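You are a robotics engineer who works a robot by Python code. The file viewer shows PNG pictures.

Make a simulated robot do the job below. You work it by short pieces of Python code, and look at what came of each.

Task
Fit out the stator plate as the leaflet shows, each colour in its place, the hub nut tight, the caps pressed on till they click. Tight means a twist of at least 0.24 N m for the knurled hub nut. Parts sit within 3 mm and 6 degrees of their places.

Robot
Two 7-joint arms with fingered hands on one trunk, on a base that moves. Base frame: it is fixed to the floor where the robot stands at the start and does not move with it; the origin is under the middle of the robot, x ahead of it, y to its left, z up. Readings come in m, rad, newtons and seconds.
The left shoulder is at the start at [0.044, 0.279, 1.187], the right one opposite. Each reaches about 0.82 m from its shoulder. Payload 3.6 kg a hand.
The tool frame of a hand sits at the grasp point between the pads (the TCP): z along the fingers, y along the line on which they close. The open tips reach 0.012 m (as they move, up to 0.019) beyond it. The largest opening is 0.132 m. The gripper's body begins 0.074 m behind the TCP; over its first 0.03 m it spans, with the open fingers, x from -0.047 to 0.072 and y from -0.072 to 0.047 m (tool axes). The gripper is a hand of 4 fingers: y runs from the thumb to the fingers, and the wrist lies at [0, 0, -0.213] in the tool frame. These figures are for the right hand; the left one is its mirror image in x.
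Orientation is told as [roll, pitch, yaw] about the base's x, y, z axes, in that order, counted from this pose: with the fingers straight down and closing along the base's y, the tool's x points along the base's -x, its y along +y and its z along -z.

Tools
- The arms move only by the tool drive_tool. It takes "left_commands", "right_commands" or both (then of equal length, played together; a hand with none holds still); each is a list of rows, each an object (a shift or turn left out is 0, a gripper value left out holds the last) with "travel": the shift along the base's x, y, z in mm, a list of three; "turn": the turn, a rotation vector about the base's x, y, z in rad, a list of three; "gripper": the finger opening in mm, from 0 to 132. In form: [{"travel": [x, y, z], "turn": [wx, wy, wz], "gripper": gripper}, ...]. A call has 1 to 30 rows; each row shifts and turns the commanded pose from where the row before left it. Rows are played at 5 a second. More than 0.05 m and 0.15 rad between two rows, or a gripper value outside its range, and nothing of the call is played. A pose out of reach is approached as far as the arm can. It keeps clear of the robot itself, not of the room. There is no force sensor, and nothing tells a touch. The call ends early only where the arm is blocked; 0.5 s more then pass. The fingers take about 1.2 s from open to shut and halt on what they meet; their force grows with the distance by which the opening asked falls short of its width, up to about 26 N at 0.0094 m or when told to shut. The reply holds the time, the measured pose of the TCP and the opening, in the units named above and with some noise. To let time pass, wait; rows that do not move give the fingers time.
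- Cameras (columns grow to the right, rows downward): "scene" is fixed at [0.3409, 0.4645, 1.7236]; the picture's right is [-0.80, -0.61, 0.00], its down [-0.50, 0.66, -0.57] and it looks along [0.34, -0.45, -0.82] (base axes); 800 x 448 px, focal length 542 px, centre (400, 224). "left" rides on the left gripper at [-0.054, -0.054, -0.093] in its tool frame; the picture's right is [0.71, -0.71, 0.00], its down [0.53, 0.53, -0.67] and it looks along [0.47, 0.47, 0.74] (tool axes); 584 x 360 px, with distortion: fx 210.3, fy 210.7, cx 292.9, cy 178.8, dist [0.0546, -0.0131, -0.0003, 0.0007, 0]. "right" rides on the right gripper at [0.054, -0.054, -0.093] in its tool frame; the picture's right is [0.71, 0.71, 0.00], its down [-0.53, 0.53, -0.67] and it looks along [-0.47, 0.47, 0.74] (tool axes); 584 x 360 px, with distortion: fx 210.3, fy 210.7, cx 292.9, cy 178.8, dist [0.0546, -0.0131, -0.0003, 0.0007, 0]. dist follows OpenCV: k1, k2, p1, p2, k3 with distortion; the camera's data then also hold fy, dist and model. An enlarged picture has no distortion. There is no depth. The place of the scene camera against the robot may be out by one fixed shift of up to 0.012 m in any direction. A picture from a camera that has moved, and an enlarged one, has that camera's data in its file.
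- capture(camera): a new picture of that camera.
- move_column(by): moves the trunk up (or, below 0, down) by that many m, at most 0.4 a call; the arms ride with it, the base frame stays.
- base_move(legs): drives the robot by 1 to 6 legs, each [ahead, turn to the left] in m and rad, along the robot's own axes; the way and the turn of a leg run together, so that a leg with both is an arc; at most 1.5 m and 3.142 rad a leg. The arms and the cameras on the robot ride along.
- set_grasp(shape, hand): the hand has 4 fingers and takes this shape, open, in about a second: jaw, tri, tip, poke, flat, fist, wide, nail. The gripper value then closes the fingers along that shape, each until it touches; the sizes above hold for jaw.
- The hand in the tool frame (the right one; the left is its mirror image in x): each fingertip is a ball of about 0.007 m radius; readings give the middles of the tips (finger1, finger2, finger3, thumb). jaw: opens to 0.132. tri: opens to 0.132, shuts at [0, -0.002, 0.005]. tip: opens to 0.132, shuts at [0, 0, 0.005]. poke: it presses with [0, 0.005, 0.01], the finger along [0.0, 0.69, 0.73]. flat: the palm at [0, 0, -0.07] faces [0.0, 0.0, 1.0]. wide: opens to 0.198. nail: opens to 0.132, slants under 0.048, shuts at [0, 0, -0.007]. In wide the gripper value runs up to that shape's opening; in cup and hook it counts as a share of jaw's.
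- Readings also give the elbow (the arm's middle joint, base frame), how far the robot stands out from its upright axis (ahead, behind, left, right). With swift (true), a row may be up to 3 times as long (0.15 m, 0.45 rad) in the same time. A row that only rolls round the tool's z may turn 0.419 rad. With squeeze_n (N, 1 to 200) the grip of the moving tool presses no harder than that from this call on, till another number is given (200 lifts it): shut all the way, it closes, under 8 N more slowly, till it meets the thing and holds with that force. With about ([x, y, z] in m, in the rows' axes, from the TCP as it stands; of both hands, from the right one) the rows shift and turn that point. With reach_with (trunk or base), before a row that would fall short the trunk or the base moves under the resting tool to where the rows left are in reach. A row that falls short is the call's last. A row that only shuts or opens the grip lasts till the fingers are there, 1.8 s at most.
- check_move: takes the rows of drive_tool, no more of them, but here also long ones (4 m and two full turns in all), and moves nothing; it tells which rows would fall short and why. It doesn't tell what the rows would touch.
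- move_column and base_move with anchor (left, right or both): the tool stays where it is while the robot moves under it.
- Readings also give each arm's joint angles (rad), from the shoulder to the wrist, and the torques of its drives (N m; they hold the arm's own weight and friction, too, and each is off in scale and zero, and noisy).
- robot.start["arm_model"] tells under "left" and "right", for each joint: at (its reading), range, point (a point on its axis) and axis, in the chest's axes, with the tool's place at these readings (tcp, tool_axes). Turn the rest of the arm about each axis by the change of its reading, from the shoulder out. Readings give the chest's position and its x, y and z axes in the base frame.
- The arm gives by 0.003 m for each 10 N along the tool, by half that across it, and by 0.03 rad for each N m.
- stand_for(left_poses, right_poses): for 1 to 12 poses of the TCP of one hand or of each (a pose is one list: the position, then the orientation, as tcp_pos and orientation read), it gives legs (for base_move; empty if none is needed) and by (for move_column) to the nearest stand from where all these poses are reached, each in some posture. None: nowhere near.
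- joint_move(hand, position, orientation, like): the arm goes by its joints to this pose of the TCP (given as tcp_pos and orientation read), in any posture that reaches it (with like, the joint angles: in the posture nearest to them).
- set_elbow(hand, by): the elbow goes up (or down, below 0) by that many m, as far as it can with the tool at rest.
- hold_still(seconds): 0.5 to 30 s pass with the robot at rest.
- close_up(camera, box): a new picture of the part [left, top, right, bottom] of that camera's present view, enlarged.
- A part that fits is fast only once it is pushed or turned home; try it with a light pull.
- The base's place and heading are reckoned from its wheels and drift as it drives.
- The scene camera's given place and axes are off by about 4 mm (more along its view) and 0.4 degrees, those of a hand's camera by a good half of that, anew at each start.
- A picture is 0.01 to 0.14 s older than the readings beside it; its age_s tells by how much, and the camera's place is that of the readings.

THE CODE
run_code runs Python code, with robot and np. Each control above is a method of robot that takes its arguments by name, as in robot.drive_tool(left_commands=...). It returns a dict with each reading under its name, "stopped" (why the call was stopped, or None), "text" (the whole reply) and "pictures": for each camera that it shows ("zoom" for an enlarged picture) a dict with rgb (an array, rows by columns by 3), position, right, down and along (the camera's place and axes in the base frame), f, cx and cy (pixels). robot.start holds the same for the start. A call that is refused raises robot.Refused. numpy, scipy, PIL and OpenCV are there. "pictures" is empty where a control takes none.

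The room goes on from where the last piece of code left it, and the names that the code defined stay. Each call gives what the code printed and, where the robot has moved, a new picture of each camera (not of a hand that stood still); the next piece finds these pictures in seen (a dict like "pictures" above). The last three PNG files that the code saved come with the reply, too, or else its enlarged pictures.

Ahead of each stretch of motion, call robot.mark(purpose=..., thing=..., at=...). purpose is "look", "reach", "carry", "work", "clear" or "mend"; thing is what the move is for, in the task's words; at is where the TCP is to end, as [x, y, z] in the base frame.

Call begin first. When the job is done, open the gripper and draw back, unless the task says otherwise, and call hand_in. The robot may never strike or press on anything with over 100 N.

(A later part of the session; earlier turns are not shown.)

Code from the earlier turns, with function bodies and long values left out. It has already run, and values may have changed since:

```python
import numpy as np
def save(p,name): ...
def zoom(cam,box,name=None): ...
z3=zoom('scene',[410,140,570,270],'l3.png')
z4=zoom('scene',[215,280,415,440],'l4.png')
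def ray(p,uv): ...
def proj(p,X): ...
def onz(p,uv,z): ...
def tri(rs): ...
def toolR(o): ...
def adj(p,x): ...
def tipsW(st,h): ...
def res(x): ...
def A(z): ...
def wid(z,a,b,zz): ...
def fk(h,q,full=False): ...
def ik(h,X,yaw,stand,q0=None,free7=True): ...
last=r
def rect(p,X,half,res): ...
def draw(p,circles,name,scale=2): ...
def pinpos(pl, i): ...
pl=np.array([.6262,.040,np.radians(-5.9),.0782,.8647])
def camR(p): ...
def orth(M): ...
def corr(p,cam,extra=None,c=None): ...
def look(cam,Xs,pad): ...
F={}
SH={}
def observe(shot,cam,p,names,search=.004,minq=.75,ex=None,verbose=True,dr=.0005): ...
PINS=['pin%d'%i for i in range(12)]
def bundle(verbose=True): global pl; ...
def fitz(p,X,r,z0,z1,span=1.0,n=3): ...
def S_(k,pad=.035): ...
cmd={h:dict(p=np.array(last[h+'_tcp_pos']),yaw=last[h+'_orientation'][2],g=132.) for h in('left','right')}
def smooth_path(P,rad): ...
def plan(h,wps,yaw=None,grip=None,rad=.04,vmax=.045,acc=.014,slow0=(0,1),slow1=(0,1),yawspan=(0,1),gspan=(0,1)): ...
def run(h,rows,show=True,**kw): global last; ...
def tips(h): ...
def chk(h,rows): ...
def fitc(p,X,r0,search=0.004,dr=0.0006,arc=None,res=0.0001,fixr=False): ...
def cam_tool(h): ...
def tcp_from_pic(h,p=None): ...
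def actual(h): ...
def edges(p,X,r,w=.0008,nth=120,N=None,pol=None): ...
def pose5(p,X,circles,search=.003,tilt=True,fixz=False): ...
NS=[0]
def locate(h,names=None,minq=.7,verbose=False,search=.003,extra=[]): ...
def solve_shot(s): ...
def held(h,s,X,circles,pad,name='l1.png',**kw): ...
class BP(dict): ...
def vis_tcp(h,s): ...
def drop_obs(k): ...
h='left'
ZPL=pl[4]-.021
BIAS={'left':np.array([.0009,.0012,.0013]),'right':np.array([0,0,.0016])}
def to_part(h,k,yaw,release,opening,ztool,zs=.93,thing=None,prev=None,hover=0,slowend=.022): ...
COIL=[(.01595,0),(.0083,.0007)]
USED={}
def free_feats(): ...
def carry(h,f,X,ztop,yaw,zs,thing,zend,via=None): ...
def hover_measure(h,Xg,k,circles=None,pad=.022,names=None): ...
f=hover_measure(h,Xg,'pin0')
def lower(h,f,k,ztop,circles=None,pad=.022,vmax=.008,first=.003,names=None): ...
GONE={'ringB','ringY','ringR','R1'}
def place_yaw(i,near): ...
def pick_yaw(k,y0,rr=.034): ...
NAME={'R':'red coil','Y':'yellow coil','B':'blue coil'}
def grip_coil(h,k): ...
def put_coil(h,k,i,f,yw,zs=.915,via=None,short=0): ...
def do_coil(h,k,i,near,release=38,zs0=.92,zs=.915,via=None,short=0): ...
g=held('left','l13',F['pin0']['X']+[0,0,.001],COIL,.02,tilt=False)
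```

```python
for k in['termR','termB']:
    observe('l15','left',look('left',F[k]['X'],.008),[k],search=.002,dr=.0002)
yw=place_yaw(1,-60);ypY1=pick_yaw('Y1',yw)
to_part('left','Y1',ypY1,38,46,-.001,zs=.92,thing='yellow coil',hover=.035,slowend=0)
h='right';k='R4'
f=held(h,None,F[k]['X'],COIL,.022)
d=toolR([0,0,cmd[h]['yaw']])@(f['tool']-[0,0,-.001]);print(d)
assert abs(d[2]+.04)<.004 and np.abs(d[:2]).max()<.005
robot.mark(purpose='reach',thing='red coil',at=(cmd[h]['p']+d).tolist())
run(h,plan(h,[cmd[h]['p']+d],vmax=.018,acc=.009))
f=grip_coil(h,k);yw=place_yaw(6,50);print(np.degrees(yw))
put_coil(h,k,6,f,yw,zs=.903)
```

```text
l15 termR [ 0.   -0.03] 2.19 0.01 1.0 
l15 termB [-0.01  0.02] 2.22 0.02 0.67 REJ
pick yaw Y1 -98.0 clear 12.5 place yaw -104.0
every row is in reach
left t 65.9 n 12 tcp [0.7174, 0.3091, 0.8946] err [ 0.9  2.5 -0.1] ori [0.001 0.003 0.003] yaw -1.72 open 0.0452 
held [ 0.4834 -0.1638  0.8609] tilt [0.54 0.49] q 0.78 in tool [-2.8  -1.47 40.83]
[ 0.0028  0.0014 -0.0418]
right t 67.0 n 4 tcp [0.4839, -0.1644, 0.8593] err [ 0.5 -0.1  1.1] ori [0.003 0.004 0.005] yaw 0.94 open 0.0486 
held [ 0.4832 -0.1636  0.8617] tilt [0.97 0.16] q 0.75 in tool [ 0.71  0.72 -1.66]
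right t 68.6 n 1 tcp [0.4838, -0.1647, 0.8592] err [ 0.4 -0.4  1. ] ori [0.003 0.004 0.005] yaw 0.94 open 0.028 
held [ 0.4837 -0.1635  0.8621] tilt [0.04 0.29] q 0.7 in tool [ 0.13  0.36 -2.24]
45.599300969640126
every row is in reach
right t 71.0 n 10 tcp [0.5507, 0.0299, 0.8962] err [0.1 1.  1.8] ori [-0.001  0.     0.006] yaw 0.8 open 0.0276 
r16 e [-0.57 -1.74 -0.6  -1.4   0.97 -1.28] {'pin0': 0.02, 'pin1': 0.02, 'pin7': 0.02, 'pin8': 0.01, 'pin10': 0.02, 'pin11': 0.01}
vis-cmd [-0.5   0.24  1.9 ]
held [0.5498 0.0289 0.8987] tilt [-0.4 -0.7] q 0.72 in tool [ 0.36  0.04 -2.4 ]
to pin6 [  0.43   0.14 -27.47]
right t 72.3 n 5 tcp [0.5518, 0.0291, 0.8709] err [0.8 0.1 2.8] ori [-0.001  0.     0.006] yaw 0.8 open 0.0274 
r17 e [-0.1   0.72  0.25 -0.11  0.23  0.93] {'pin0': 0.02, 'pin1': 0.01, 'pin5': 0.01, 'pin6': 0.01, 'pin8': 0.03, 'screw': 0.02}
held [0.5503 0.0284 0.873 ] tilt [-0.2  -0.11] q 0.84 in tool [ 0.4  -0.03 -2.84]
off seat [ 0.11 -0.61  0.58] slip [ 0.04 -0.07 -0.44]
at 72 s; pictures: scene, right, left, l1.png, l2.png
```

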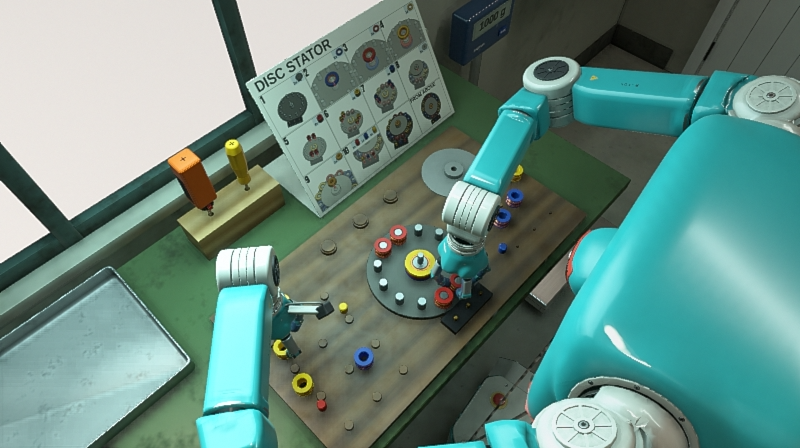

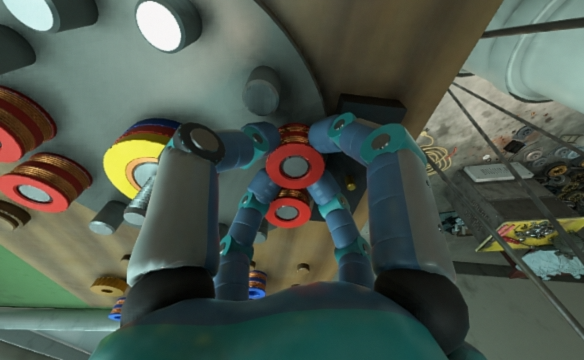

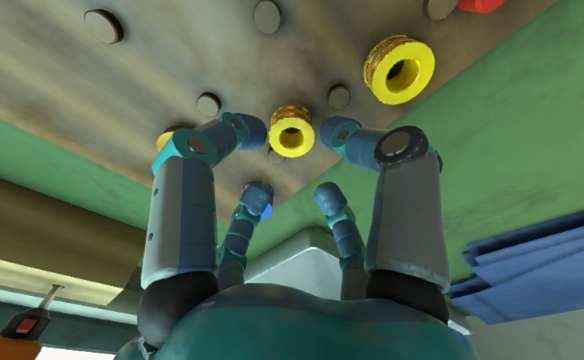

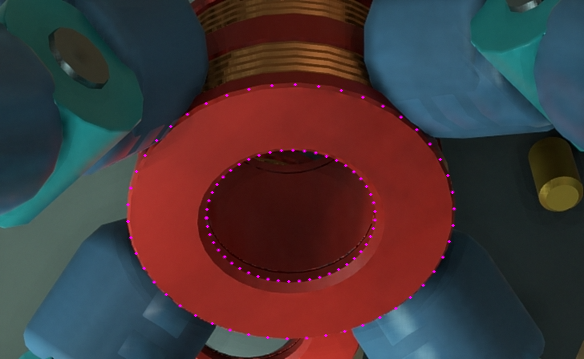

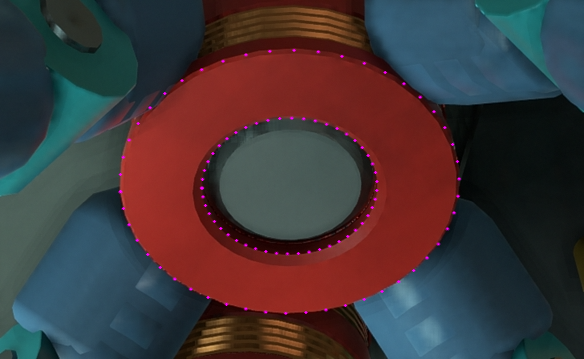

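```python
BIAS['left']=np.array([.0007,.0018,.001])
do_coil('right','Y3',7,60,zs0=.905,zs=.907)
do_coil('right','Y4',8,20,zs0=.905,zs=.912)
```

```text
pick yaw Y3 76.0 clear 13.5 place yaw 76.0
every row is in reach
right t 75.5 n 11 tcp [0.6061, -0.0932, 0.8603] err [-0.1 -0.8  0.9] ori [-0.001  0.001  0.004] yaw 1.32 open 0.0452 
held [ 0.6059 -0.0911  0.8641] tilt [-0.08  0.35] q 0.82 in tool [-0.56  0.25 -0.9 ]
right t 76.9 n 1 tcp [0.6062, -0.0935, 0.86] err [-0.  -1.1  0.6] ori [-0.002  0.001  0.004] yaw 1.32 open 0.0282 
held [ 0.6066 -0.0919  0.8639] tilt [-0.36  0.32] q 0.75 in tool [-0.22 -0.39 -1.13]
every row is in reach
right t 78.7 n 7 tcp [0.5667, -0.0092, 0.8971] err [ 0.7 -1.1  1.6] ori [-0.002  0.003  0.004] yaw 1.32 open 0.0283 
r18 e [-0.28 -0.43 -0.62 -0.47  0.58  0.62] {'pin0': 0.01, 'pin1': 0.01, 'pin2': 0.01, 'pin8': 0.01, 'pin9': 0.01, 'pin11': 0.01}
vis-cmd [-0.01 -0.73  2.05]
held [ 0.5665 -0.0088  0.8988] tilt [0.11 0.41] q 0.72 in tool [-0.18 -0.5  -1.19]
to pin7 [ -0.09   0.79 -27.51]
right t 80.0 n 5 tcp [0.5675, -0.0082, 0.8707] err [ 1.6 -0.9  1.5] ori [-0.002  0.003  0.004] yaw 1.32 open 0.0283 
r19 e [-0.75 -0.9   0.44 -0.51 -0.2   0.69] {'pin1': 0.01, 'pin2': 0.02, 'pin6': 0.02, 'pin8': 0.01, 'pin9': 0.03, 'screw': 0.04}
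held [ 0.5664 -0.0077  0.8728] tilt [0.28 0.21] q 0.78 in tool [-0.2  -0.49 -1.15]
off seat [-0.04  0.25  0.37] slip [-0.02  0.01  0.04]
pick yaw Y4 10.0 clear 12.3 place yaw 16.0
every row is in reach
right t 84.2 n 16 tcp [0.6047, -0.2667, 0.8595] err [-1.  -1.2  0.1] ori [0.002 0.    0.006] yaw 0.17 open 0.0453 
held [ 0.6072 -0.2657  0.8631] tilt [0.65 1.01] q 0.71 in tool [-0.72  0.38 -1.14]
right t 85.7 n 1 tcp [0.6052, -0.2662, 0.8593] err [-0.5 -0.7 -0.1] ori [0.002 0.    0.006] yaw 0.17 open 0.0281 
held [ 0.6077 -0.2662  0.8631] tilt [0.87 0.76] q 0.68 in tool [-0.61 -0.18 -1.3 ]
every row is in reach
right t 88.4 n 11 tcp [0.5988, -0.032, 0.8978] err [ 0.5 -0.   2.4] ori [ 0.002 -0.003 -0.   ] yaw 0.27 open 0.0288 
r20 e [-0.02  0.08 -0.79 -0.12  0.64  0.89] {'pin1': 0.05, 'pin2': 0.02, 'screw': 0.03}
vis-cmd [-0.4   0.77  2.12]
held [ 0.5988 -0.031   0.8987] tilt [0.94 0.81] q 0.78 in tool [-0.88 -0.09 -1.19]
to pin8 [  0.17  -0.92 -27.42]
right t 89.7 n 5 tcp [0.5981, -0.0334, 0.8706] err [-0.4 -0.5  1.5] ori [ 0.003 -0.003 -0.   ] yaw 0.27 open 0.0288 
r21 e [-0.3   0.1  -0.91 -0.99  1.44 -0.31] {'pin1': 0.03, 'pin8': 0.01, 'pin9': 0.01, 'screw': 0.03}
held [ 0.599  -0.0322  0.8722] tilt [0.82 0.65] q 0.79 in tool [-0.83 -0.01 -1.35]
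off seat [ 0.07 -0.27 -0.28] slip [ 0.05  0.08 -0.16]
at 90 s; pictures: scene, right, l1.png, l2.png
```

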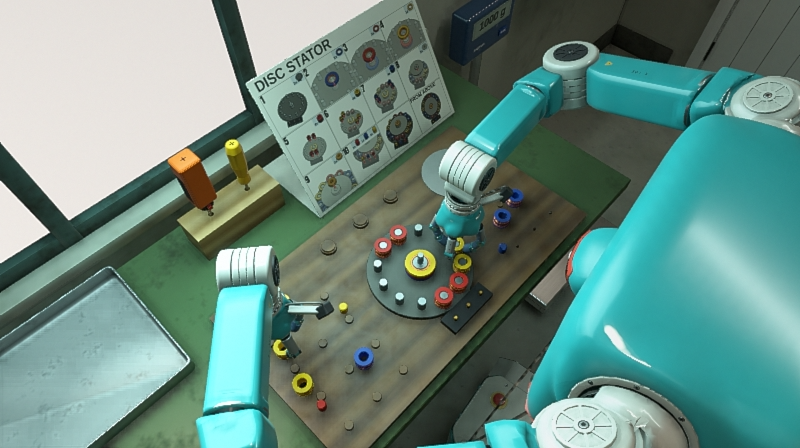

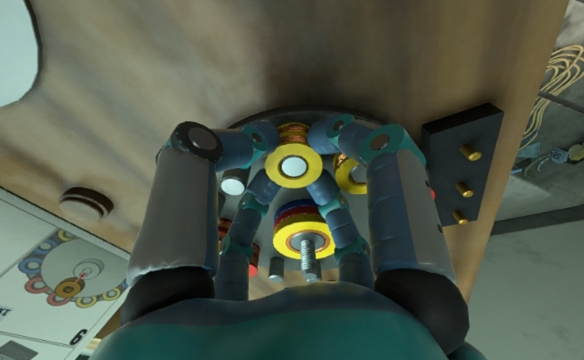

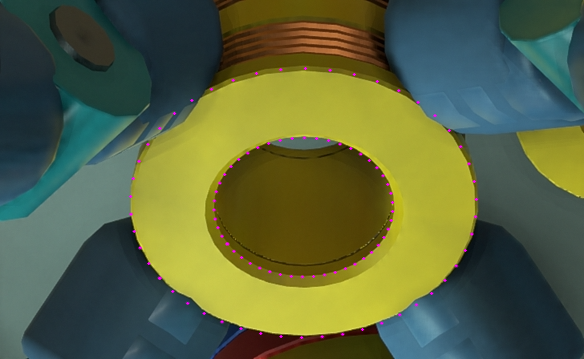

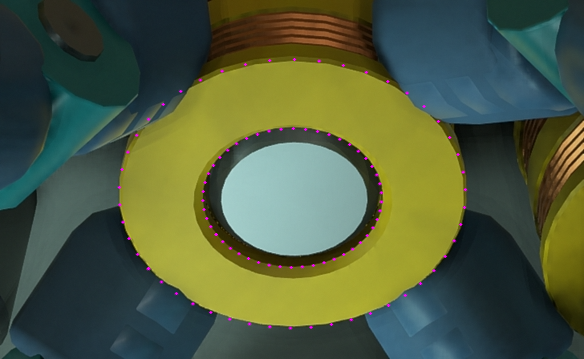

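```python
for k in['termR','termB','termY']:
    observe('r21','right',look('right',F[k]['X'],.008),[k],search=.002,dr=.0002,minq=.6)
yw=place_yaw(10,0);yp=pick_yaw('B4',yw)
to_part('right','B4',yp,38,46,-.001,zs=.915,thing='blue coil',hover=.035,slowend=0)
def descend(h,k,circles=None,ztool=-.001,pad=.022):
    f=held(h,None,F[k]['X'],circles or COIL,pad)
    d=toolR([0,0,cmd[h]['yaw']])@(f['tool']-[0,0,ztool]);print(d)
    assert abs(d[2]+.035)<.005 and np.abs(d[:2]).max()<.005 and f['q']>.4
    robot.mark(purpose='reach',thing=NAME.get(k,NAME.get(k[0])),at=(cmd[h]['p']+d).tolist())
    run(h,plan(h,[cmd[h]['p']+d],vmax=.018,acc=.009))
h='left';descend(h,'Y1');f=grip_coil(h,'Y1');put_coil(h,'Y1',1,f,place_yaw(1,-100),zs=.912)
do_coil('left','Y2',2,-75,zs0=.905,zs=.912)
```

```text
r21 termR [ 0.06 -0.12] 2.2 0.04 0.77 
r21 termB [ 0.03 -0.23] 2.2 0.03 0.89 
r21 termY [ 0.07 -0.28] 2.18 0.03 0.89 
pick yaw B4 -34.0 clear 13.5 place yaw 2.0
every row is in reach
right t 93.1 n 12 tcp [0.5712, -0.2073, 0.8952] err [ 0.2 -0.4  0.8] ori [0.002 0.004 0.005] yaw -0.6 open 0.0451 
held [0.7183 0.308  0.8606] tilt [ 0.42 -0.76] q 0.85 in tool [-1.5   0.34 34.84]
[ 0.0001 -0.0015 -0.0358]
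left t 94.4 n 4 tcp [0.7163, 0.3055, 0.8607] err [-0.3  0.4  1.8] ori [0.003 0.005 0.004] yaw -1.72 open 0.0452 
held [0.7178 0.3073 0.8622] tilt [0.43 0.02] q 0.82 in tool [ 0.51  0.48 -1.73]
left t 95.8 n 1 tcp [0.7174, 0.3059, 0.86] err [0.8 0.8 1.1] ori [0.003 0.005 0.004] yaw -1.72 open 0.0271 
held [0.7183 0.3078 0.8621] tilt [0.49 0.41] q 0.77 in tool [ 0.64  0.34 -1.92]
every row is in reach
left t 98.2 n 10 tcp [0.6878, 0.0895, 0.8972] err [0.6 2.4 1.9] ori [ 0.002 -0.001  0.002] yaw -1.82 open 0.0272 
l22 e [-0.48  0.38  0.79 -0.27  0.06  0.77] {'pin2': 0.03, 'pin3': 0.02, 'pin10': 0.03, 'pin11': 0.03}
vis-cmd [0.32 1.69 2.07]
held [0.6884 0.0894 0.8992] tilt [1.45 0.47] q 0.78 in tool [ 0.8   0.67 -1.78]
to pin1 [  0.02   0.05 -27.94]
left t 99.4 n 5 tcp [0.6867, 0.0889, 0.8695] err [-0.6  1.8  0.9] ori [0.002 0.001 0.   ] yaw -1.82 open 0.0272 
l23 e [ 0.84  1.17  0.92 -0.35 -0.08 -0.25] {'pin1': 0.05, 'pin3': 0.05, 'pin10': 0.06, 'pin11': 0.03}
held [0.6885 0.0897 0.8723] tilt [0.54 0.23] q 0.8 in tool [ 0.58  0.44 -2.05]
off seat [ 0.06  0.32 -0.13] slip [-0.22 -0.23 -0.26]
pick yaw Y2 -56.0 clear 12.2 place yaw -74.0
every row is in reach
left t 103.2 n 14 tcp [0.6477, 0.3329, 0.8619] err [-0.3  0.9  1.9] ori [ 0.001 -0.001 -0.006] yaw -0.98 open 0.045 
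held [0.6499 0.3331 0.8609] tilt [ 0.07 -0.37] q 0.78 in tool [-0.67  1.04  0.4 ]
left t 104.7 n 1 tcp [0.6493, 0.3339, 0.8611] err [1.3 1.9 1.1] ori [ 0.001  0.    -0.005] yaw -0.98 open 0.0266 
held [0.6484 0.3327 0.862 ] tilt [0.07 0.75] q 0.65 in tool [-0.31  0.2  -0.25]
every row is in reach
left t 107.1 n 10 tcp [0.655, 0.114, 0.8995] err [0.1 2.1 2.5] ori [ 0.001 -0.002 -0.001] yaw -1.3 open 0.0266 
l24 e [ 0.56  1.14  0.56  0.55 -0.68  0.12] {'pin0': 0.02, 'pin3': 0.02, 'pin4': 0.02, 'pin11': 0.02}
vis-cmd [1.02 2.52 2.52]
held [0.6563 0.1141 0.8998] tilt [0.44 0.63] q 0.75 in tool [-0.35  0.26 -0.23]
to pin2 [ -0.39  -0.7  -28.5 ]
left t 108.4 n 5 tcp [0.6551, 0.1124, 0.8725] err [0.6 1.3 2.8] ori [ 0.001 -0.002 -0.001] yaw -1.3 open 0.0267 
l25 e [ 0.28  0.18 -0.13 -0.31 -0.18 -0.41] {'pin0': 0.01, 'pin2': 0.02, 'pin4': 0.02, 'pin11': 0.02}
held [0.6557 0.1129 0.8724] tilt [0.28 0.19] q 0.75 in tool [-0.33  0.25 -0.31]
off seat [-0.21 -0.55 -0.04] slip [ 0.02 -0.01 -0.08]
at 108 s; pictures: scene, right, left, l1.png, l2.png
```

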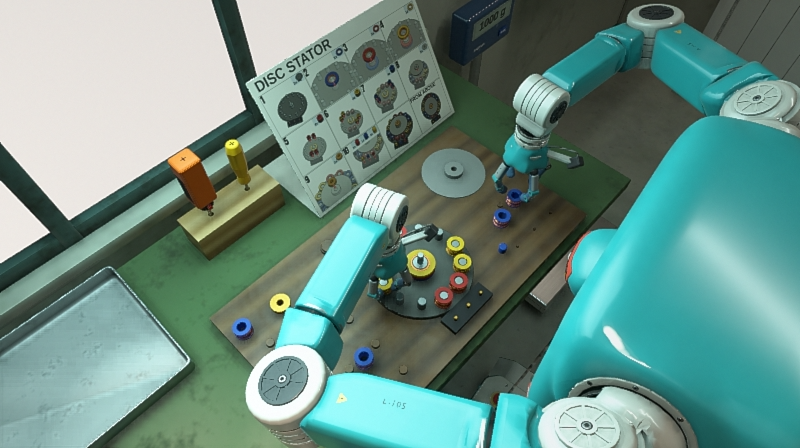

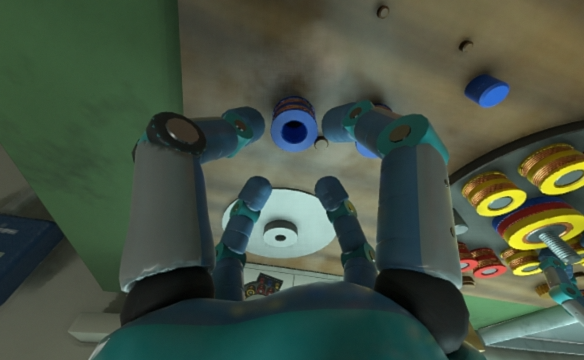

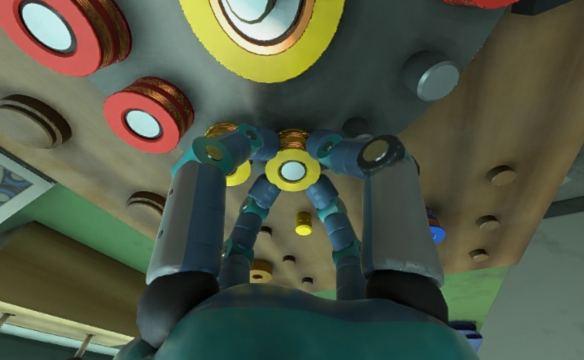

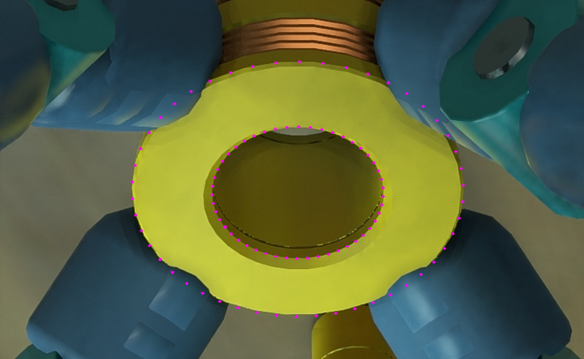

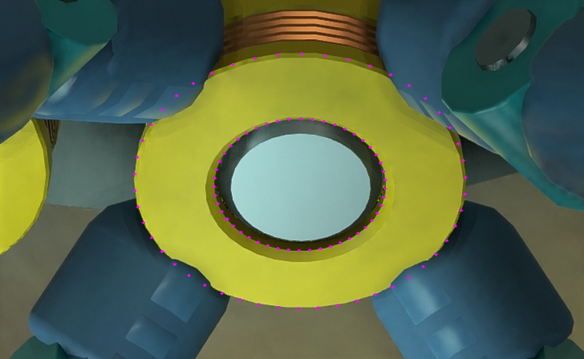

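```python
do_coil('left','B1',3,-50,zs0=.908,zs=.912)
do_coil('left','B2',4,-20,zs0=.905,zs=.908,short=.004)
```

```text
pick yaw B1 -44.0 clear 24.8 place yaw -44.0
every row is in reach
left t 112.0 n 12 tcp [0.7975, 0.3241, 0.8623] err [-0.6  0.1  2.3] ori [-0.005  0.001 -0.003] yaw -0.77 open 0.0442 
held [0.7988 0.3254 0.8626] tilt [-0.02  0.24] q 0.92 in tool [-0.61  0.46 -0.92]
left t 113.3 n 1 tcp [0.7973, 0.324, 0.8625] err [-0.8  0.   2.5] ori [-0.003  0.001 -0.003] yaw -0.77 open 0.0283 
held [0.7985 0.3247 0.863 ] tilt [0.33 0.54] q 0.75 in tool [-0.89 -0.03 -1.09]
every row is in reach
left t 116.0 n 11 tcp [0.6141, 0.1182, 0.8977] err [-0.3  1.4  1.5] ori [-0.003  0.001 -0.003] yaw -0.77 open 0.0283 
l26 e [-0.3   1.09  0.25  0.53  0.24 -0.34] {'pin0': 0.01, 'pin1': 0.01, 'pin4': 0.02, 'pin5': 0.03}
vis-cmd [0.48 1.96 1.92]
held [0.6156 0.1181 0.8989] tilt [0.23 0.32] q 0.76 in tool [-0.93  0.1  -0.84]
to pin3 [  0.1   -0.22 -27.67]
left t 117.5 n 5 tcp [0.6144, 0.1169, 0.8707] err [-0.1  0.4  1. ] ori [-0.003  0.003 -0.003] yaw -0.77 open 0.0276 
l27 e [-1.97  1.07  1.34  0.12  0.27 -0.86] {'pin0': 0.05, 'pin1': 0.02, 'pin3': 0.06, 'pin5': 0.06}
held [0.6155 0.118  0.8716] tilt [ 0.41 -0.65] q 0.7 in tool [-0.53  0.55 -0.17]
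off seat [-0.19  0.13 -0.9 ] slip [0.41 0.46 0.67]
pick yaw B2 -6.0 clear 45.1 place yaw -6.0
every row is in reach
left t 120.7 n 11 tcp [0.5979, 0.2385, 0.8614] err [0.3 1.2 1.4] ori [-0.003  0.006 -0.002] yaw -0.11 open 0.0463 
held [0.5993 0.2397 0.8622] tilt [0.02 0.01] q 0.85 in tool [-1.18  0.   -0.63]
left t 122.0 n 1 tcp [0.5978, 0.2384, 0.8618] err [0.2 1.1 1.8] ori [-0.001  0.006 -0.002] yaw -0.11 open 0.0268 
held [0.5989 0.2402 0.8621] tilt [0.37 0.34] q 0.72 in tool [-0.96  0.49 -0.16]
every row is in reach
left t 124.0 n 8 tcp [0.5776, 0.101, 0.8994] err [0.6 1.4 2.3] ori [-0.001  0.006 -0.001] yaw -0.11 open 0.0274 
l28 e [ 0.32 -0.12  0.4  -0.08 -0.09 -0.48] {'pin2': 0.01, 'pin5': 0.0, 'pin6': 0.01}
vis-cmd [0.12 1.73 2.15]
held [0.5781 0.1018 0.8997] tilt [0.31 0.09] q 0.69 in tool [-0.92  0.57 -0.47]
to pin4 [  0.61  -0.02 -28.45]
left t 125.3 n 5 tcp [0.5767, 0.1008, 0.875] err [-0.9  1.3  1.2] ori [-0.003  0.006 -0.002] yaw -0.11 open 0.0274 
l29 e [-0.76  0.57  0.09  0.15  0.7  -0.61] {'pin2': 0.01, 'pin6': 0.02}
held [0.5781 0.1019 0.8762] tilt [ 0.22 -0.31] q 0.68 in tool [-0.86  0.8  -0.19]
off seat [-0.56  0.17 -0.27] slip [0.06 0.22 0.27]
at 125 s; pictures: scene, left, l1.png, l2.png
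```

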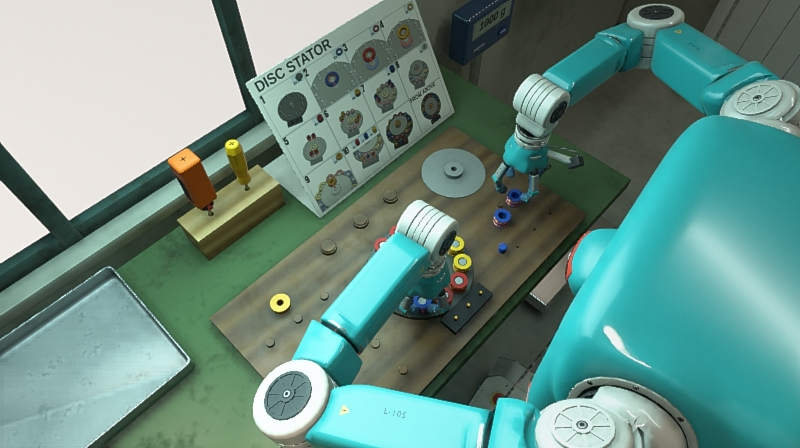

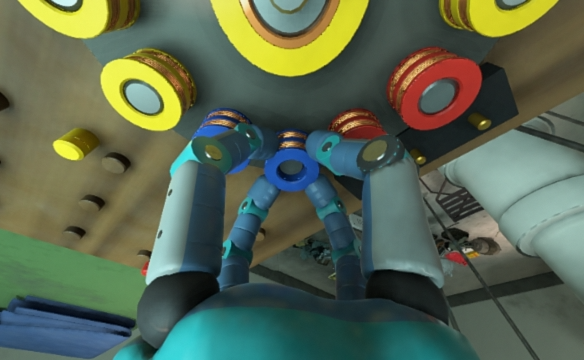

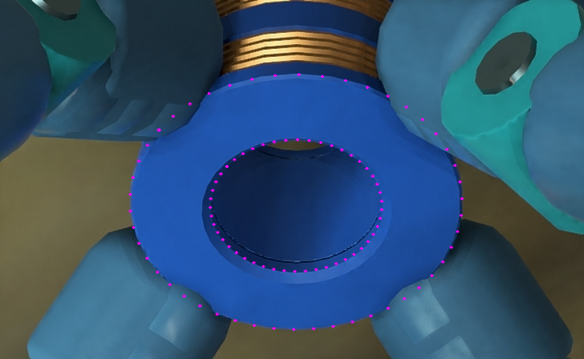

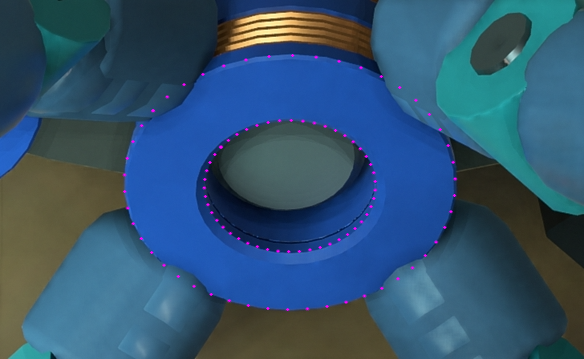

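```python
F['nut']['X']=onz(corr(z4,'scene'),(303,63),.851);ff=fitc(corr(z4,'scene'),F['nut']['X'],.018);F['nut']['X']=ff['X'];print(ff)
to_part('left','nut',1.3,35,52,0.002,zs=.915,thing='hub nut',hover=.04,slowend=0)
p=look('left',F['nut']['X'],.026);save(p,'l3.png');q=corr(p,'left')
f=pose5(q,F['nut']['X'],[(.018,0)],search=.004,tilt=False);print(f)
qs=corr(z4,'scene');print(tri([(q['position'],(f['X']-q['position'])/np.linalg.norm(f['X']-q['position'])),(qs['position'],(ff['X']-qs['position'])/np.linalg.norm(ff['X']-qs['position']))]))
for r0 in(.006,.007):print(fitc(q,f['X'],r0,search=.001,dr=.0005))
print(fitz(q,f['X'],.018,f['X'][2]-.02,f['X'][2]+.002,n=4))
q=corr(look('scene',F['pin4']['X'],.05),'scene');save(q,'l2.png')
for i in(3,4,5,6):
    g=fitc(q,F['pin%d'%i]['X']+[0,0,.001],.016,search=.003);print(i,((g['X']-F['pin%d'%i]['X'])*1000).round(2),g['q'])
```

```text
{'X': array([0.784 , 0.2499, 0.851 ]), 'r': np.float64(0.01798203011508881), 'rms': np.float64(8.90432681084978e-05), 'q': np.float64(1.0)}
every row is in reach
left t 129.7 n 17 tcp [0.7829, 0.25, 0.8928] err [-0.4  1.9  0.8] ori [ 0.004 -0.005  0.001] yaw 1.3 open 0.0515 
{'X': array([0.7814, 0.2491, 0.8516]), 'N': array([-0.,  0.,  1.]), 'tilt': array([-0.,  0.]), 'q': np.float64(0.98)}
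(array([0.7826, 0.2502, 0.8539]), [np.float64(0.0004230727321488532), np.float64(0.0004230727321488528)])
{'X': array([0.7816, 0.2492, 0.8516]), 'r': np.float64(0.006501121558051443), 'rms': np.float64(2.895896497171871e-05), 'q': np.float64(0.75)}
{'X': array([0.7816, 0.2492, 0.8516]), 'r': np.float64(0.00650112155833982), 'rms': np.float64(2.8958964440313035e-05), 'q': np.float64(0.75)}
[(np.float64(0.838), np.float64(0.02)), (np.float64(0.8391), np.float64(0.03)), (np.float64(0.8414), np.float64(0.16)), (np.float64(0.8516), np.float64(0.28))]
3 [-0.33 -0.11  1.  ] 0.8020833333333334
4 [-0.45  0.22  1.  ] 0.8229166666666666
5 [-0.34  0.24  1.  ] 0.8125
6 [ 0.2  -0.34  1.  ] 0.7916666666666666
at 130 s; pictures: scene, left, l3.png, l2.png
```

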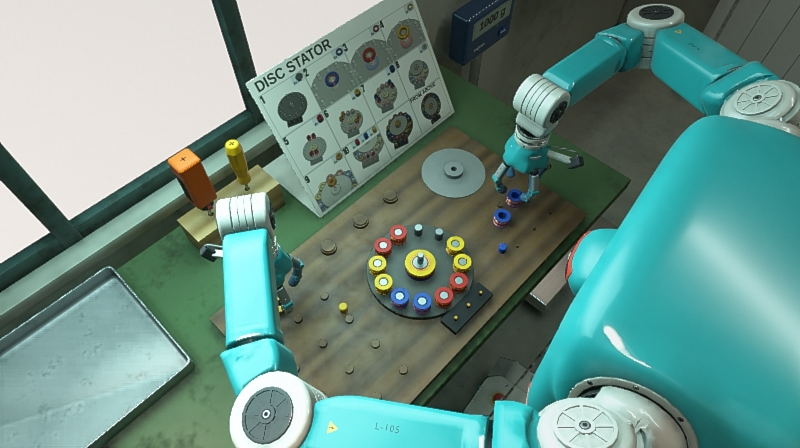

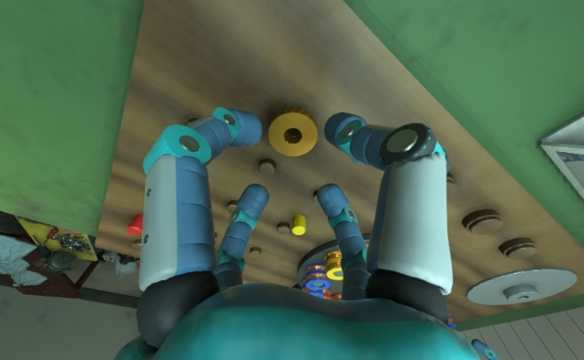

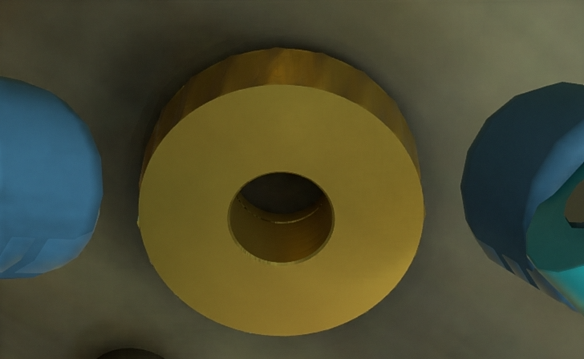

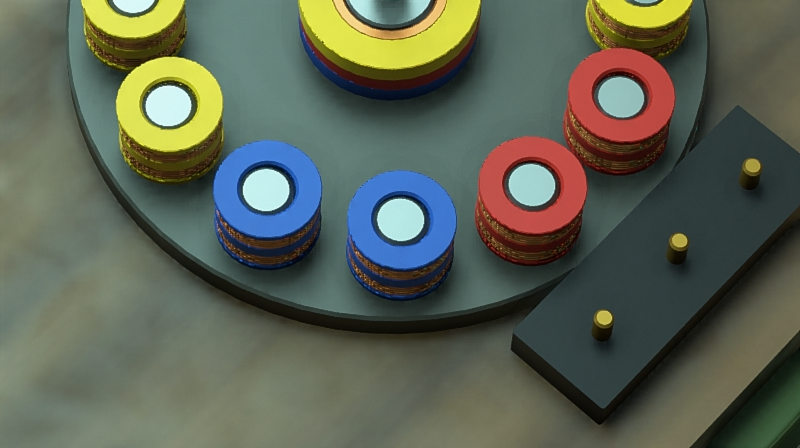

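```python
h='right';descend(h,'B4');f=grip_coil(h,'B4');put_coil(h,'B4',10,f,place_yaw(10,0),zs=.912)
do_coil('right','B3',9,-30,zs0=.908,zs=.908,short=.004)
```

```text
held [ 0.5716 -0.2068  0.8628] tilt [1.18 0.33] q 0.86 in tool [ 0.48 -0.79 34.29]
[-0.0008 -0.0004 -0.0353]
right t 131.0 n 4 tcp [0.57, -0.2085, 0.8608] err [-0.2 -1.2  1.7] ori [0.    0.004 0.005] yaw -0.6 open 0.0451 
held [ 0.5715 -0.2075  0.8613] tilt [0.74 0.57] q 0.78 in tool [-0.52  0.79 -0.62]
right t 132.4 n 1 tcp [0.5702, -0.2088, 0.8607] err [ 0.  -1.5  1.6] ori [0.    0.004 0.005] yaw -0.6 open 0.0276 
held [ 0.5703 -0.2085  0.8618] tilt [0.96 0.56] q 0.76 in tool [ 0.18 -0.64 -1.29]
every row is in reach
right t 135.0 n 11 tcp [0.678, -0.0204, 0.8963] err [ 1.7 -0.8  0.9] ori [0.001 0.003 0.001] yaw 0.03 open 0.0276 
r30 e [-1.03  0.8   0.05  0.06  0.81 -0.07] {'pin3': 0.02, 'pin4': 0.02, 'pin8': 0.02}
vis-cmd [0.67 0.26 1.74]
held [ 0.6768 -0.0201  0.8985] tilt [0.86 0.96] q 0.79 in tool [ 0.15 -0.75 -1.44]
to pin10 [ -0.71  -0.15 -27.29]
right t 136.3 n 5 tcp [0.6772, -0.0207, 0.8721] err [ 1.6 -0.9  2.8] ori [0.003 0.002 0.001] yaw 0.03 open 0.0276 
r31 e [-0.14 -0.93 -0.2   0.37  0.71  0.38] {'pin3': 0.0, 'pin4': 0.02, 'pin8': 0.02, 'pin10': 0.0, 'pin11': 0.01, 'screw': 0.02}
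held [ 0.6759 -0.0201  0.8727] tilt [0.68 0.61] q 0.79 in tool [-0.05 -0.69 -1.32]
off seat [-0.24  0.24  0.21] slip [-0.2   0.06  0.12]
pick yaw B3 -36.0 clear 19.6 place yaw -36.0
every row is in reach
right t 139.7 n 12 tcp [0.5653, -0.1481, 0.8612] err [-0.1 -0.   1.8] ori [0.001 0.003 0.004] yaw -0.64 open 0.0452 
held [ 0.5657 -0.1478  0.8614] tilt [0.86 0.42] q 0.78 in tool [-0.03 -0.47 -0.97]
right t 141.0 n 1 tcp [0.5654, -0.1484, 0.8615] err [-0.  -0.3  2.1] ori [0.001 0.003 0.004] yaw -0.64 open 0.0275 
held [ 0.5666 -0.1476  0.8615] tilt [1.08 0.65] q 0.75 in tool [-0.45  0.31 -0.82]
every row is in reach
right t 143.0 n 8 tcp [0.6396, -0.038, 0.8975] err [ 1.1 -1.5  1.7] ori [-0.002  0.004  0.005] yaw -0.64 open 0.0274 
r32 e [ 0.96 -0.17 -0.42 -0.14 -0.19 -0.08] {'pin2': 0.02, 'pin3': 0.03, 'pin8': 0.03, 'screw': 0.03}
vis-cmd [0.53 0.02 2.24]
held [ 0.6395 -0.0366  0.8995] tilt [ 1.47 -0.1 ] q 0.74 in tool [-0.47  0.11 -1.41]
to pin9 [ -0.43   0.15 -28.23]
right t 144.5 n 5 tcp [0.6378, -0.037, 0.8754] err [-0.3 -0.7  2.6] ori [0.002 0.001 0.003] yaw -0.64 open 0.0278 
r33 e [ 0.69  0.11 -0.63  1.29  1.08  0.25] {'pin2': 0.03, 'pin8': 0.03, 'pin10': 0.06, 'screw': 0.04}
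held [ 0.6392 -0.036   0.8764] tilt [0.5  0.05] q 0.71 in tool [-0.57  0.27 -1.26]
off seat [ 0.12  0.49 -0.1 ] slip [-0.1   0.17  0.14]
at 144 s; pictures: scene, right, l1.png, l2.png
```

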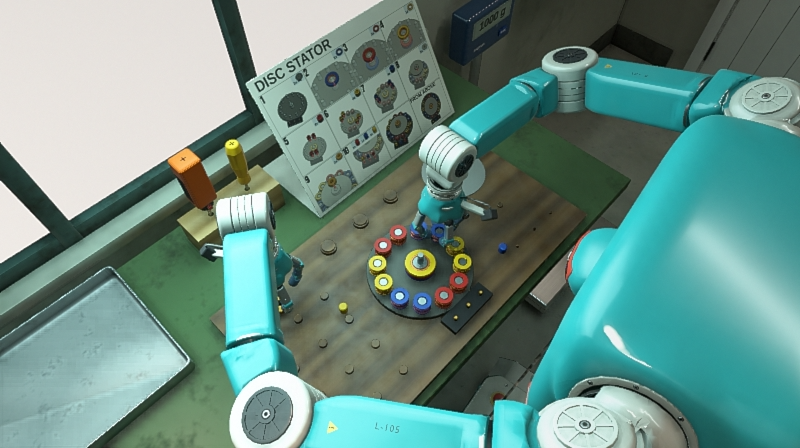

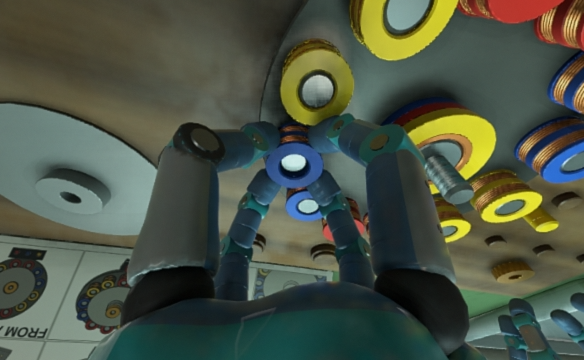

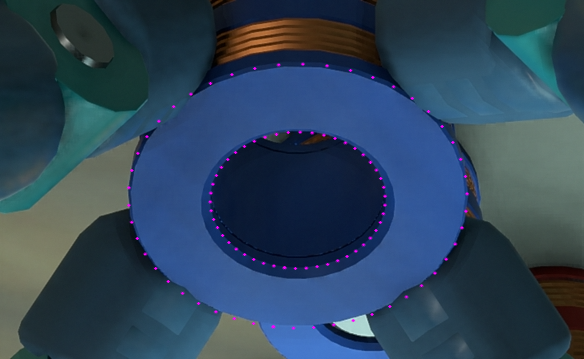

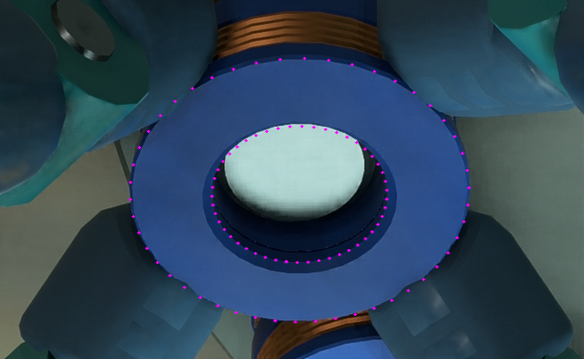

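```python
for k in['rotor','capY']:
    observe('r33','right',look('right',F[k]['X'],F[k]['r']+.008),[k],search=.003,minq=.5)
bundle();ZPL=pl[4]-.021
q=corr(z3,'scene');print(fitc(q,F['rotor']['X']-[0,0,.0105],.068,search=.002,dr=.001),fitc(q,F['rotor']['X'],.007,search=.002,dr=.001))
to_part('right','rotor',0.1,35,56,0.0022,zs=.912,thing='rotor disc')
p=look('right',F['rotor']['X'],.026);save(p,'l1.png');q=corr(p,'right')
f=pose5(q,F['rotor']['X'],[(.0199,0)],search=.004);print(f)
for r0 in(.006,.007):print(fitc(q,f['X'],r0,search=.001,dr=.0005))
print(fitz(q,f['X'],.02,f['X'][2]-.02,f['X'][2]+.002,n=4))
T,Rt=tcp_from_pic('right',p);print(Rt.T@(f['X']-T)*1000)
q=corr(look('scene',F['hub']['X'],.095),'scene');save(q,'l2.png')
for i in range(12):
    g=fitc(q,F['pin%d'%i]['X']+[0,0,.001],.016,search=.003);print(i,((g['X']-F['pin%d'%i]['X'])*1000).round(2),round(g['q'],2))
g=fitc(q,np.r_[pl[:2],ZPL+.021],.028,search=.003);print('ring',(g['X'][:2]-pl[:2])*1000,g)
```

```text
r33 rotor [ 0.89 -1.17] 19.84 0.04 0.91 
r33 capY [-0.26 -0.19] 6.01 0.03 0.86 
rms 0.37 worst [('S', 'capB', np.float64(1.5)), ('S', 'rotor', np.float64(1.2)), ('S', 'capY', np.float64(1.1)), ('S', 'R3', np.float64(0.9)), ('r4', 'pin9', np.float64(0.9))]
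scene [ 7.81 -0.58  3.19 -1.87 -3.34  3.02] [1.  0.9 1.7 0.8 0.8 1.1]
left [ 0.24 -0.68 -2.16  0.2  -1.85 -2.01] [0.2 0.9 1.  0.4 0.9 0.9]
right [-0.59  1.45  2.94 -5.24 -0.31  0.57] [0.2 0.9 1.  0.4 0.8 0.9]
plate [ 0.6274  0.041  -0.112   0.078   0.8714] -6.419282105609506 [0.21 0.21 1.12 0.08 1.39]
{'cap': np.float64(0.8575), 'coil': np.float64(0.8622), 'hub': np.float64(0.8724), 'nut': np.float64(0.851), 'ring': np.float64(0.8554), 'rotor': np.float64(0.8543), 'screw': np.float64(0.8984), 'term': np.float64(0.8624)}
{'X': array([ 0.7114, -0.1944,  0.8438]), 'r': np.float64(0.06772845115728836), 'rms': np.float64(0.00014911542433292246), 'q': np.float64(1.0)} {'X': array([ 0.7116, -0.1948,  0.8543]), 'r': np.float64(0.006389962730600361), 'rms': np.float64(0.00012150187302398881), 'q': np.float64(1.0)}
every row is in reach
right t 148.2 n 13 tcp [0.7107, -0.196, 0.8562] err [-0.9 -1.1  1.3] ori [ 0.     0.004 -0.004] yaw 0.1 open 0.0545 
{'X': array([ 0.7125, -0.1936,  0.8533]), 'N': array([0.0024, 0.0024, 1.    ]), 'tilt': array([0.14, 0.14]), 'q': np.float64(0.78)}
{'X': array([ 0.7125, -0.1935,  0.8533]), 'r': np.float64(0.006792807231687377), 'rms': np.float64(3.7603939265317764e-05), 'q': np.float64(1.0)}
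{'X': array([ 0.7125, -0.1935,  0.8533]), 'r': np.float64(0.006791159398811569), 'rms': np.float64(3.680164271167627e-05), 'q': np.float64(1.0)}
[(np.float64(0.8373), np.float64(0.09)), (np.float64(0.84), np.float64(0.2)), (np.float64(0.8421), np.float64(0.11)), (np.float64(0.8535), np.float64(0.38))]
[-0.699   0.9875  3.7325]
0 [0.18 0.65 1.  ] 0.83
1 [-0.11  0.36  1.  ] 0.92
2 [-0.17 -0.34  1.  ] 0.91
3 [-0.37 -0.11  1.  ] 0.79
4 [-0.44  0.2   1.  ] 0.71
5 [-0.34  0.23  1.  ] 0.9
6 [ 0.16 -0.32  1.  ] 0.86
7 [0.45 0.37 1.  ] 0.9
8 [-0.12 -0.29  1.  ] 0.91
9 [-0.17  0.41  1.  ] 0.8
10 [-0.39  0.28  1.  ] 0.71
11 [-0.27  0.46  1.  ] 0.81
ring [-0.0723  0.0268] {'X': array([0.6273, 0.041 , 0.8714]), 'r': np.float64(0.027914588413220243), 'rms': np.float64(7.556812272701492e-05), 'q': np.float64(0.9270833333333334)}
at 148 s; pictures: scene, right, l1.png, l2.png
```

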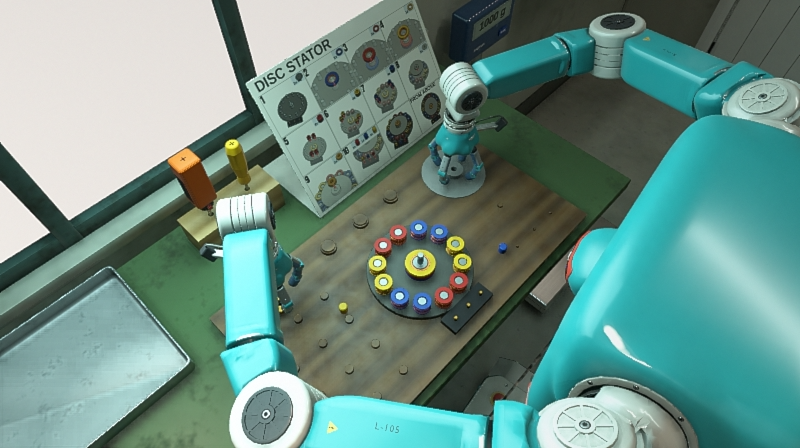

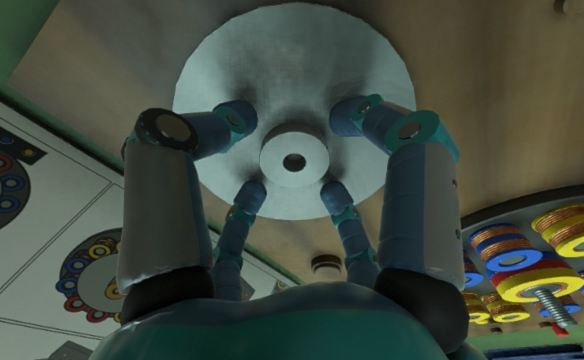

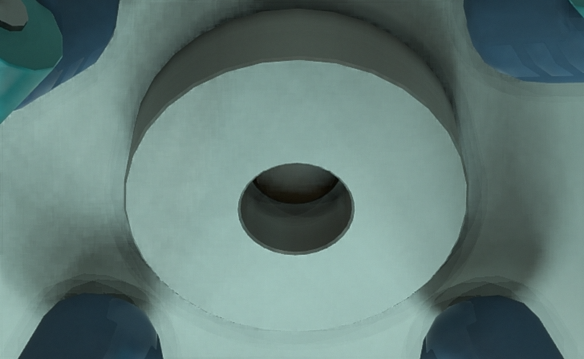

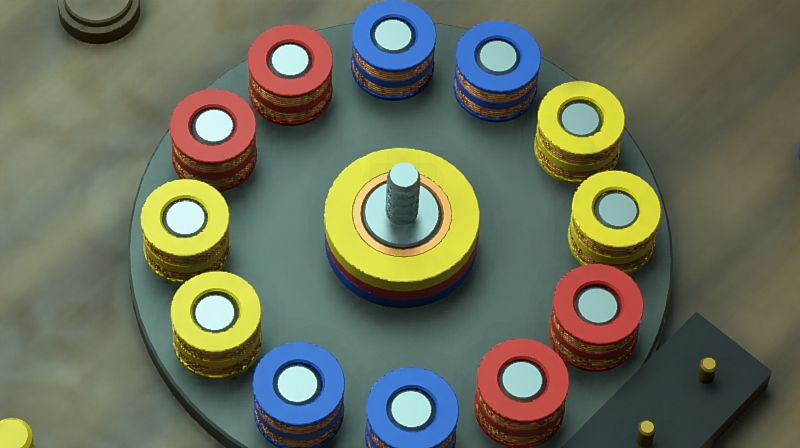

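```python
h='right';ROT=[(.00672,0),(.0197,0)]
run(h,[{'travel':[.6,.8,-1.2]},{'gripper':0}],squeeze_n=16);print(tips(h))
f=held(h,None,F['rotor']['X'],ROT,.026,tilt=False)
assert .028<last[h+'_opening']<.042
p=look(h,F['rotor']['X']-[0,0,.011],.07);q=corr(p,h);print(pose5(q,f['X']-[0,0,.011],[(.0678,0)]));GONE.add('rotor')
Xg=carry(h,f,F['screw']['X'],F['screw']['X'][2]+.014+.005,0.35,.93,'rotor disc',.889)
print(tips(h))
s=locate(h,names=PINS+['termR','termB','termY','capB','capY'],minq=.6,verbose=True)
print('vis-cmd',((vis_tcp(h,s)[0]-cmd[h]['p'])*1000).round(2))
f=held(h,s,Xg,ROT,.026,tilt=False);print('to screw',(F['screw']['X']-f['X'])*1000)
p=look(h,f['X']-[0,0,.011],.07);q=corr(p,h,SH[s]['e']);g=pose5(q,f['X']-[0,0,.011],[(.0678,0)]);print(g)
q=corr(look('scene',f['X'],.08),'scene');g2=pose5(q,f['X']-[0,0,.011],[(.0678,0)],fixz=True);print(g2);draw(q,[(g2['X'],.0678)],'l2.png',1);
```

```text
right t 149.7 n 2 tcp [0.713, -0.1953, 0.8544] err [ 0.8 -1.2  0.7] ori [ 0.     0.004 -0.004] yaw 0.1 open 0.0345 
[[ 24.1  -0.2   5.9]
 [  0.1  23.5   5. ]
 [-22.3  -0.1   5.4]
 [  0.1 -22.5   5.5]]
held [ 0.7116 -0.1937  0.8542] tilt [0. 0.] q 0.74 in tool [0.36 0.38 1.22]
{'X': array([ 0.7115, -0.1935,  0.8428]), 'N': array([0.0018, 0.0009, 1.    ]), 'tilt': array([0.11, 0.05]), 'q': np.float64(0.43)}
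every row is in reach
right t 152.4 n 11 tcp [0.6278, 0.0404, 0.9204] err [-0.  -0.4  3.4] ori [-0.001  0.002  0.003] yaw 0.35 open 0.0344 
[[ 24.1  -0.2   5.9]
 [  0.1  23.5   5. ]
 [-22.3  -0.1   5.4]
 [  0.1 -22.5   5.5]]
r34 pin0 [-1.74 -0.06] 6.75 0.06 0.2 REJ
r34 pin1 [ 2.19 -0.61] 7.22 0.06 0.38 REJ
r34 pin2 [-2.92 -0.19] 7.2 0.06 0.39 REJ
r34 pin3 [1.26 1.69] 6.38 0.07 0.35 REJ
r34 pin4 [-1.25 -2.2 ] 6.5 0.06 0.3 REJ
r34 pin5 [-2.67 -2.86] 7.39 0.06 0.15 REJ
r34 pin6 [-1.54  1.27] 6.85 0.02 0.68 
r34 pin10 [-0.51  0.98] 6.85 0.02 0.6 
r34 pin11 [ 1.6  -0.01] 6.84 0.06 0.28 REJ
r34 termB [-1.28  0.96] 2.99 0.04 0.94 REJ
r34 termY [-1.29  1.  ] 3.01 0.02 1.0 REJ
r34 capY [-0.91  2.13] 6.03 0.03 0.77 
r34 e [ 0.87 -0.92 -1.07  0.42 -1.42 -1.29] {'pin6': 0.04, 'pin10': 0.04, 'capY': 0.03}
vis-cmd [0.07 0.73 3.37]
held [0.6275 0.0417 0.9192] tilt [0. 0.] q 0.62 in tool [0.26 0.35 1.13]
to screw [ -0.1725  -0.7326 -20.8537]
{'X': array([0.6274, 0.0418, 0.9078]), 'N': array([-0.0003, -0.0033,  1.    ]), 'tilt': array([-0.02, -0.19]), 'q': np.float64(0.3)}
{'X': array([0.6277, 0.0418, 0.9082]), 'N': array([ 0.0024, -0.0097,  0.9999]), 'tilt': array([ 0.14, -0.56]), 'q': np.float64(0.36)}
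at 152 s; pictures: scene, right, l1.png, l2.png
```

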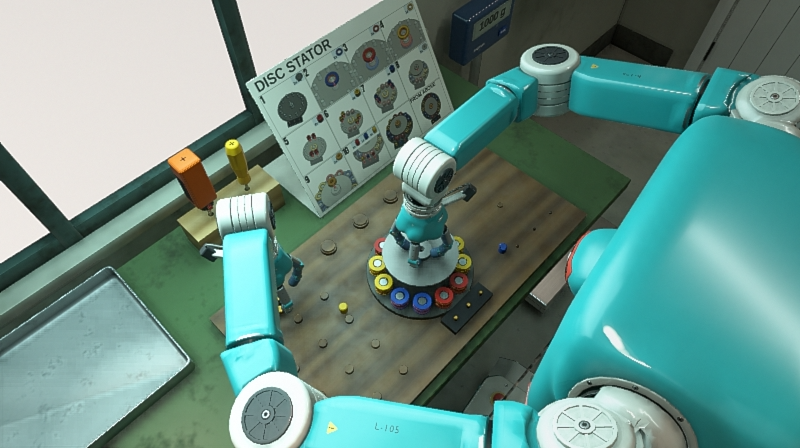

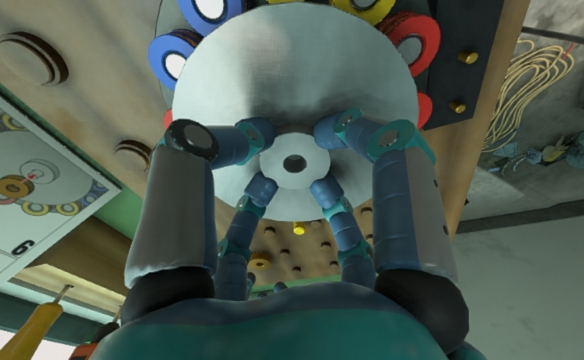

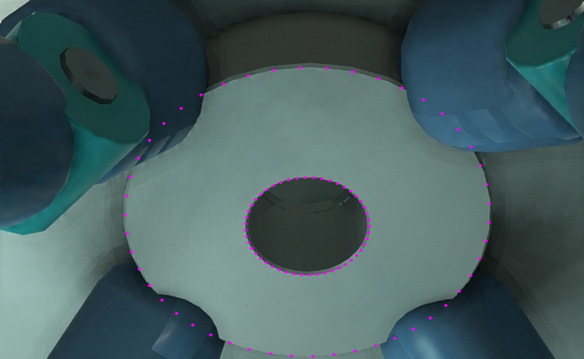

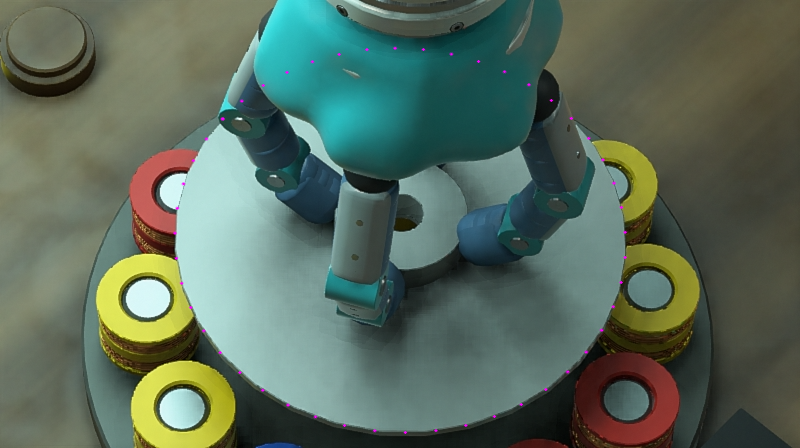

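```python
g,e,sl=lower(h,f,'screw',F['hub']['X'][2]+.0142,circles=ROT,pad=.026,names=['screw','termR','termB','termY','pin6','pin10','capY'])
p=look(h,g['X']-[0,0,.011],.07);q=corr(p,h,SH['r%d'%NS[0]]['e']);print(pose5(q,g['X']-[0,0,.011],[(.0678,0)]))
```

```text
right t 153.8 n 6 tcp [0.6284, 0.0389, 0.8873] err [ 0.7 -1.1  2.9] ori [0.002 0.003 0.002] yaw 0.35 open 0.0344 
r35 e [-0.32 -0.44 -0.33 -0.12  0.2   0.1 ] {'screw': 0.01, 'pin6': 0.02, 'pin10': 0.02, 'capY': 0.01}
held [0.6274 0.0402 0.8868] tilt [0.1  0.18] q 0.6 in tool [0.39 0.4  0.85]
off seat [ 0.07 -0.78  0.2 ] slip [ 0.13  0.05 -0.28]
{'X': array([0.6274, 0.0407, 0.8754]), 'N': array([-0.0034, -0.0013,  1.    ]), 'tilt': array([-0.19, -0.08]), 'q': np.float64(0.27)}
at 154 s; pictures: scene, right, l2.png
```

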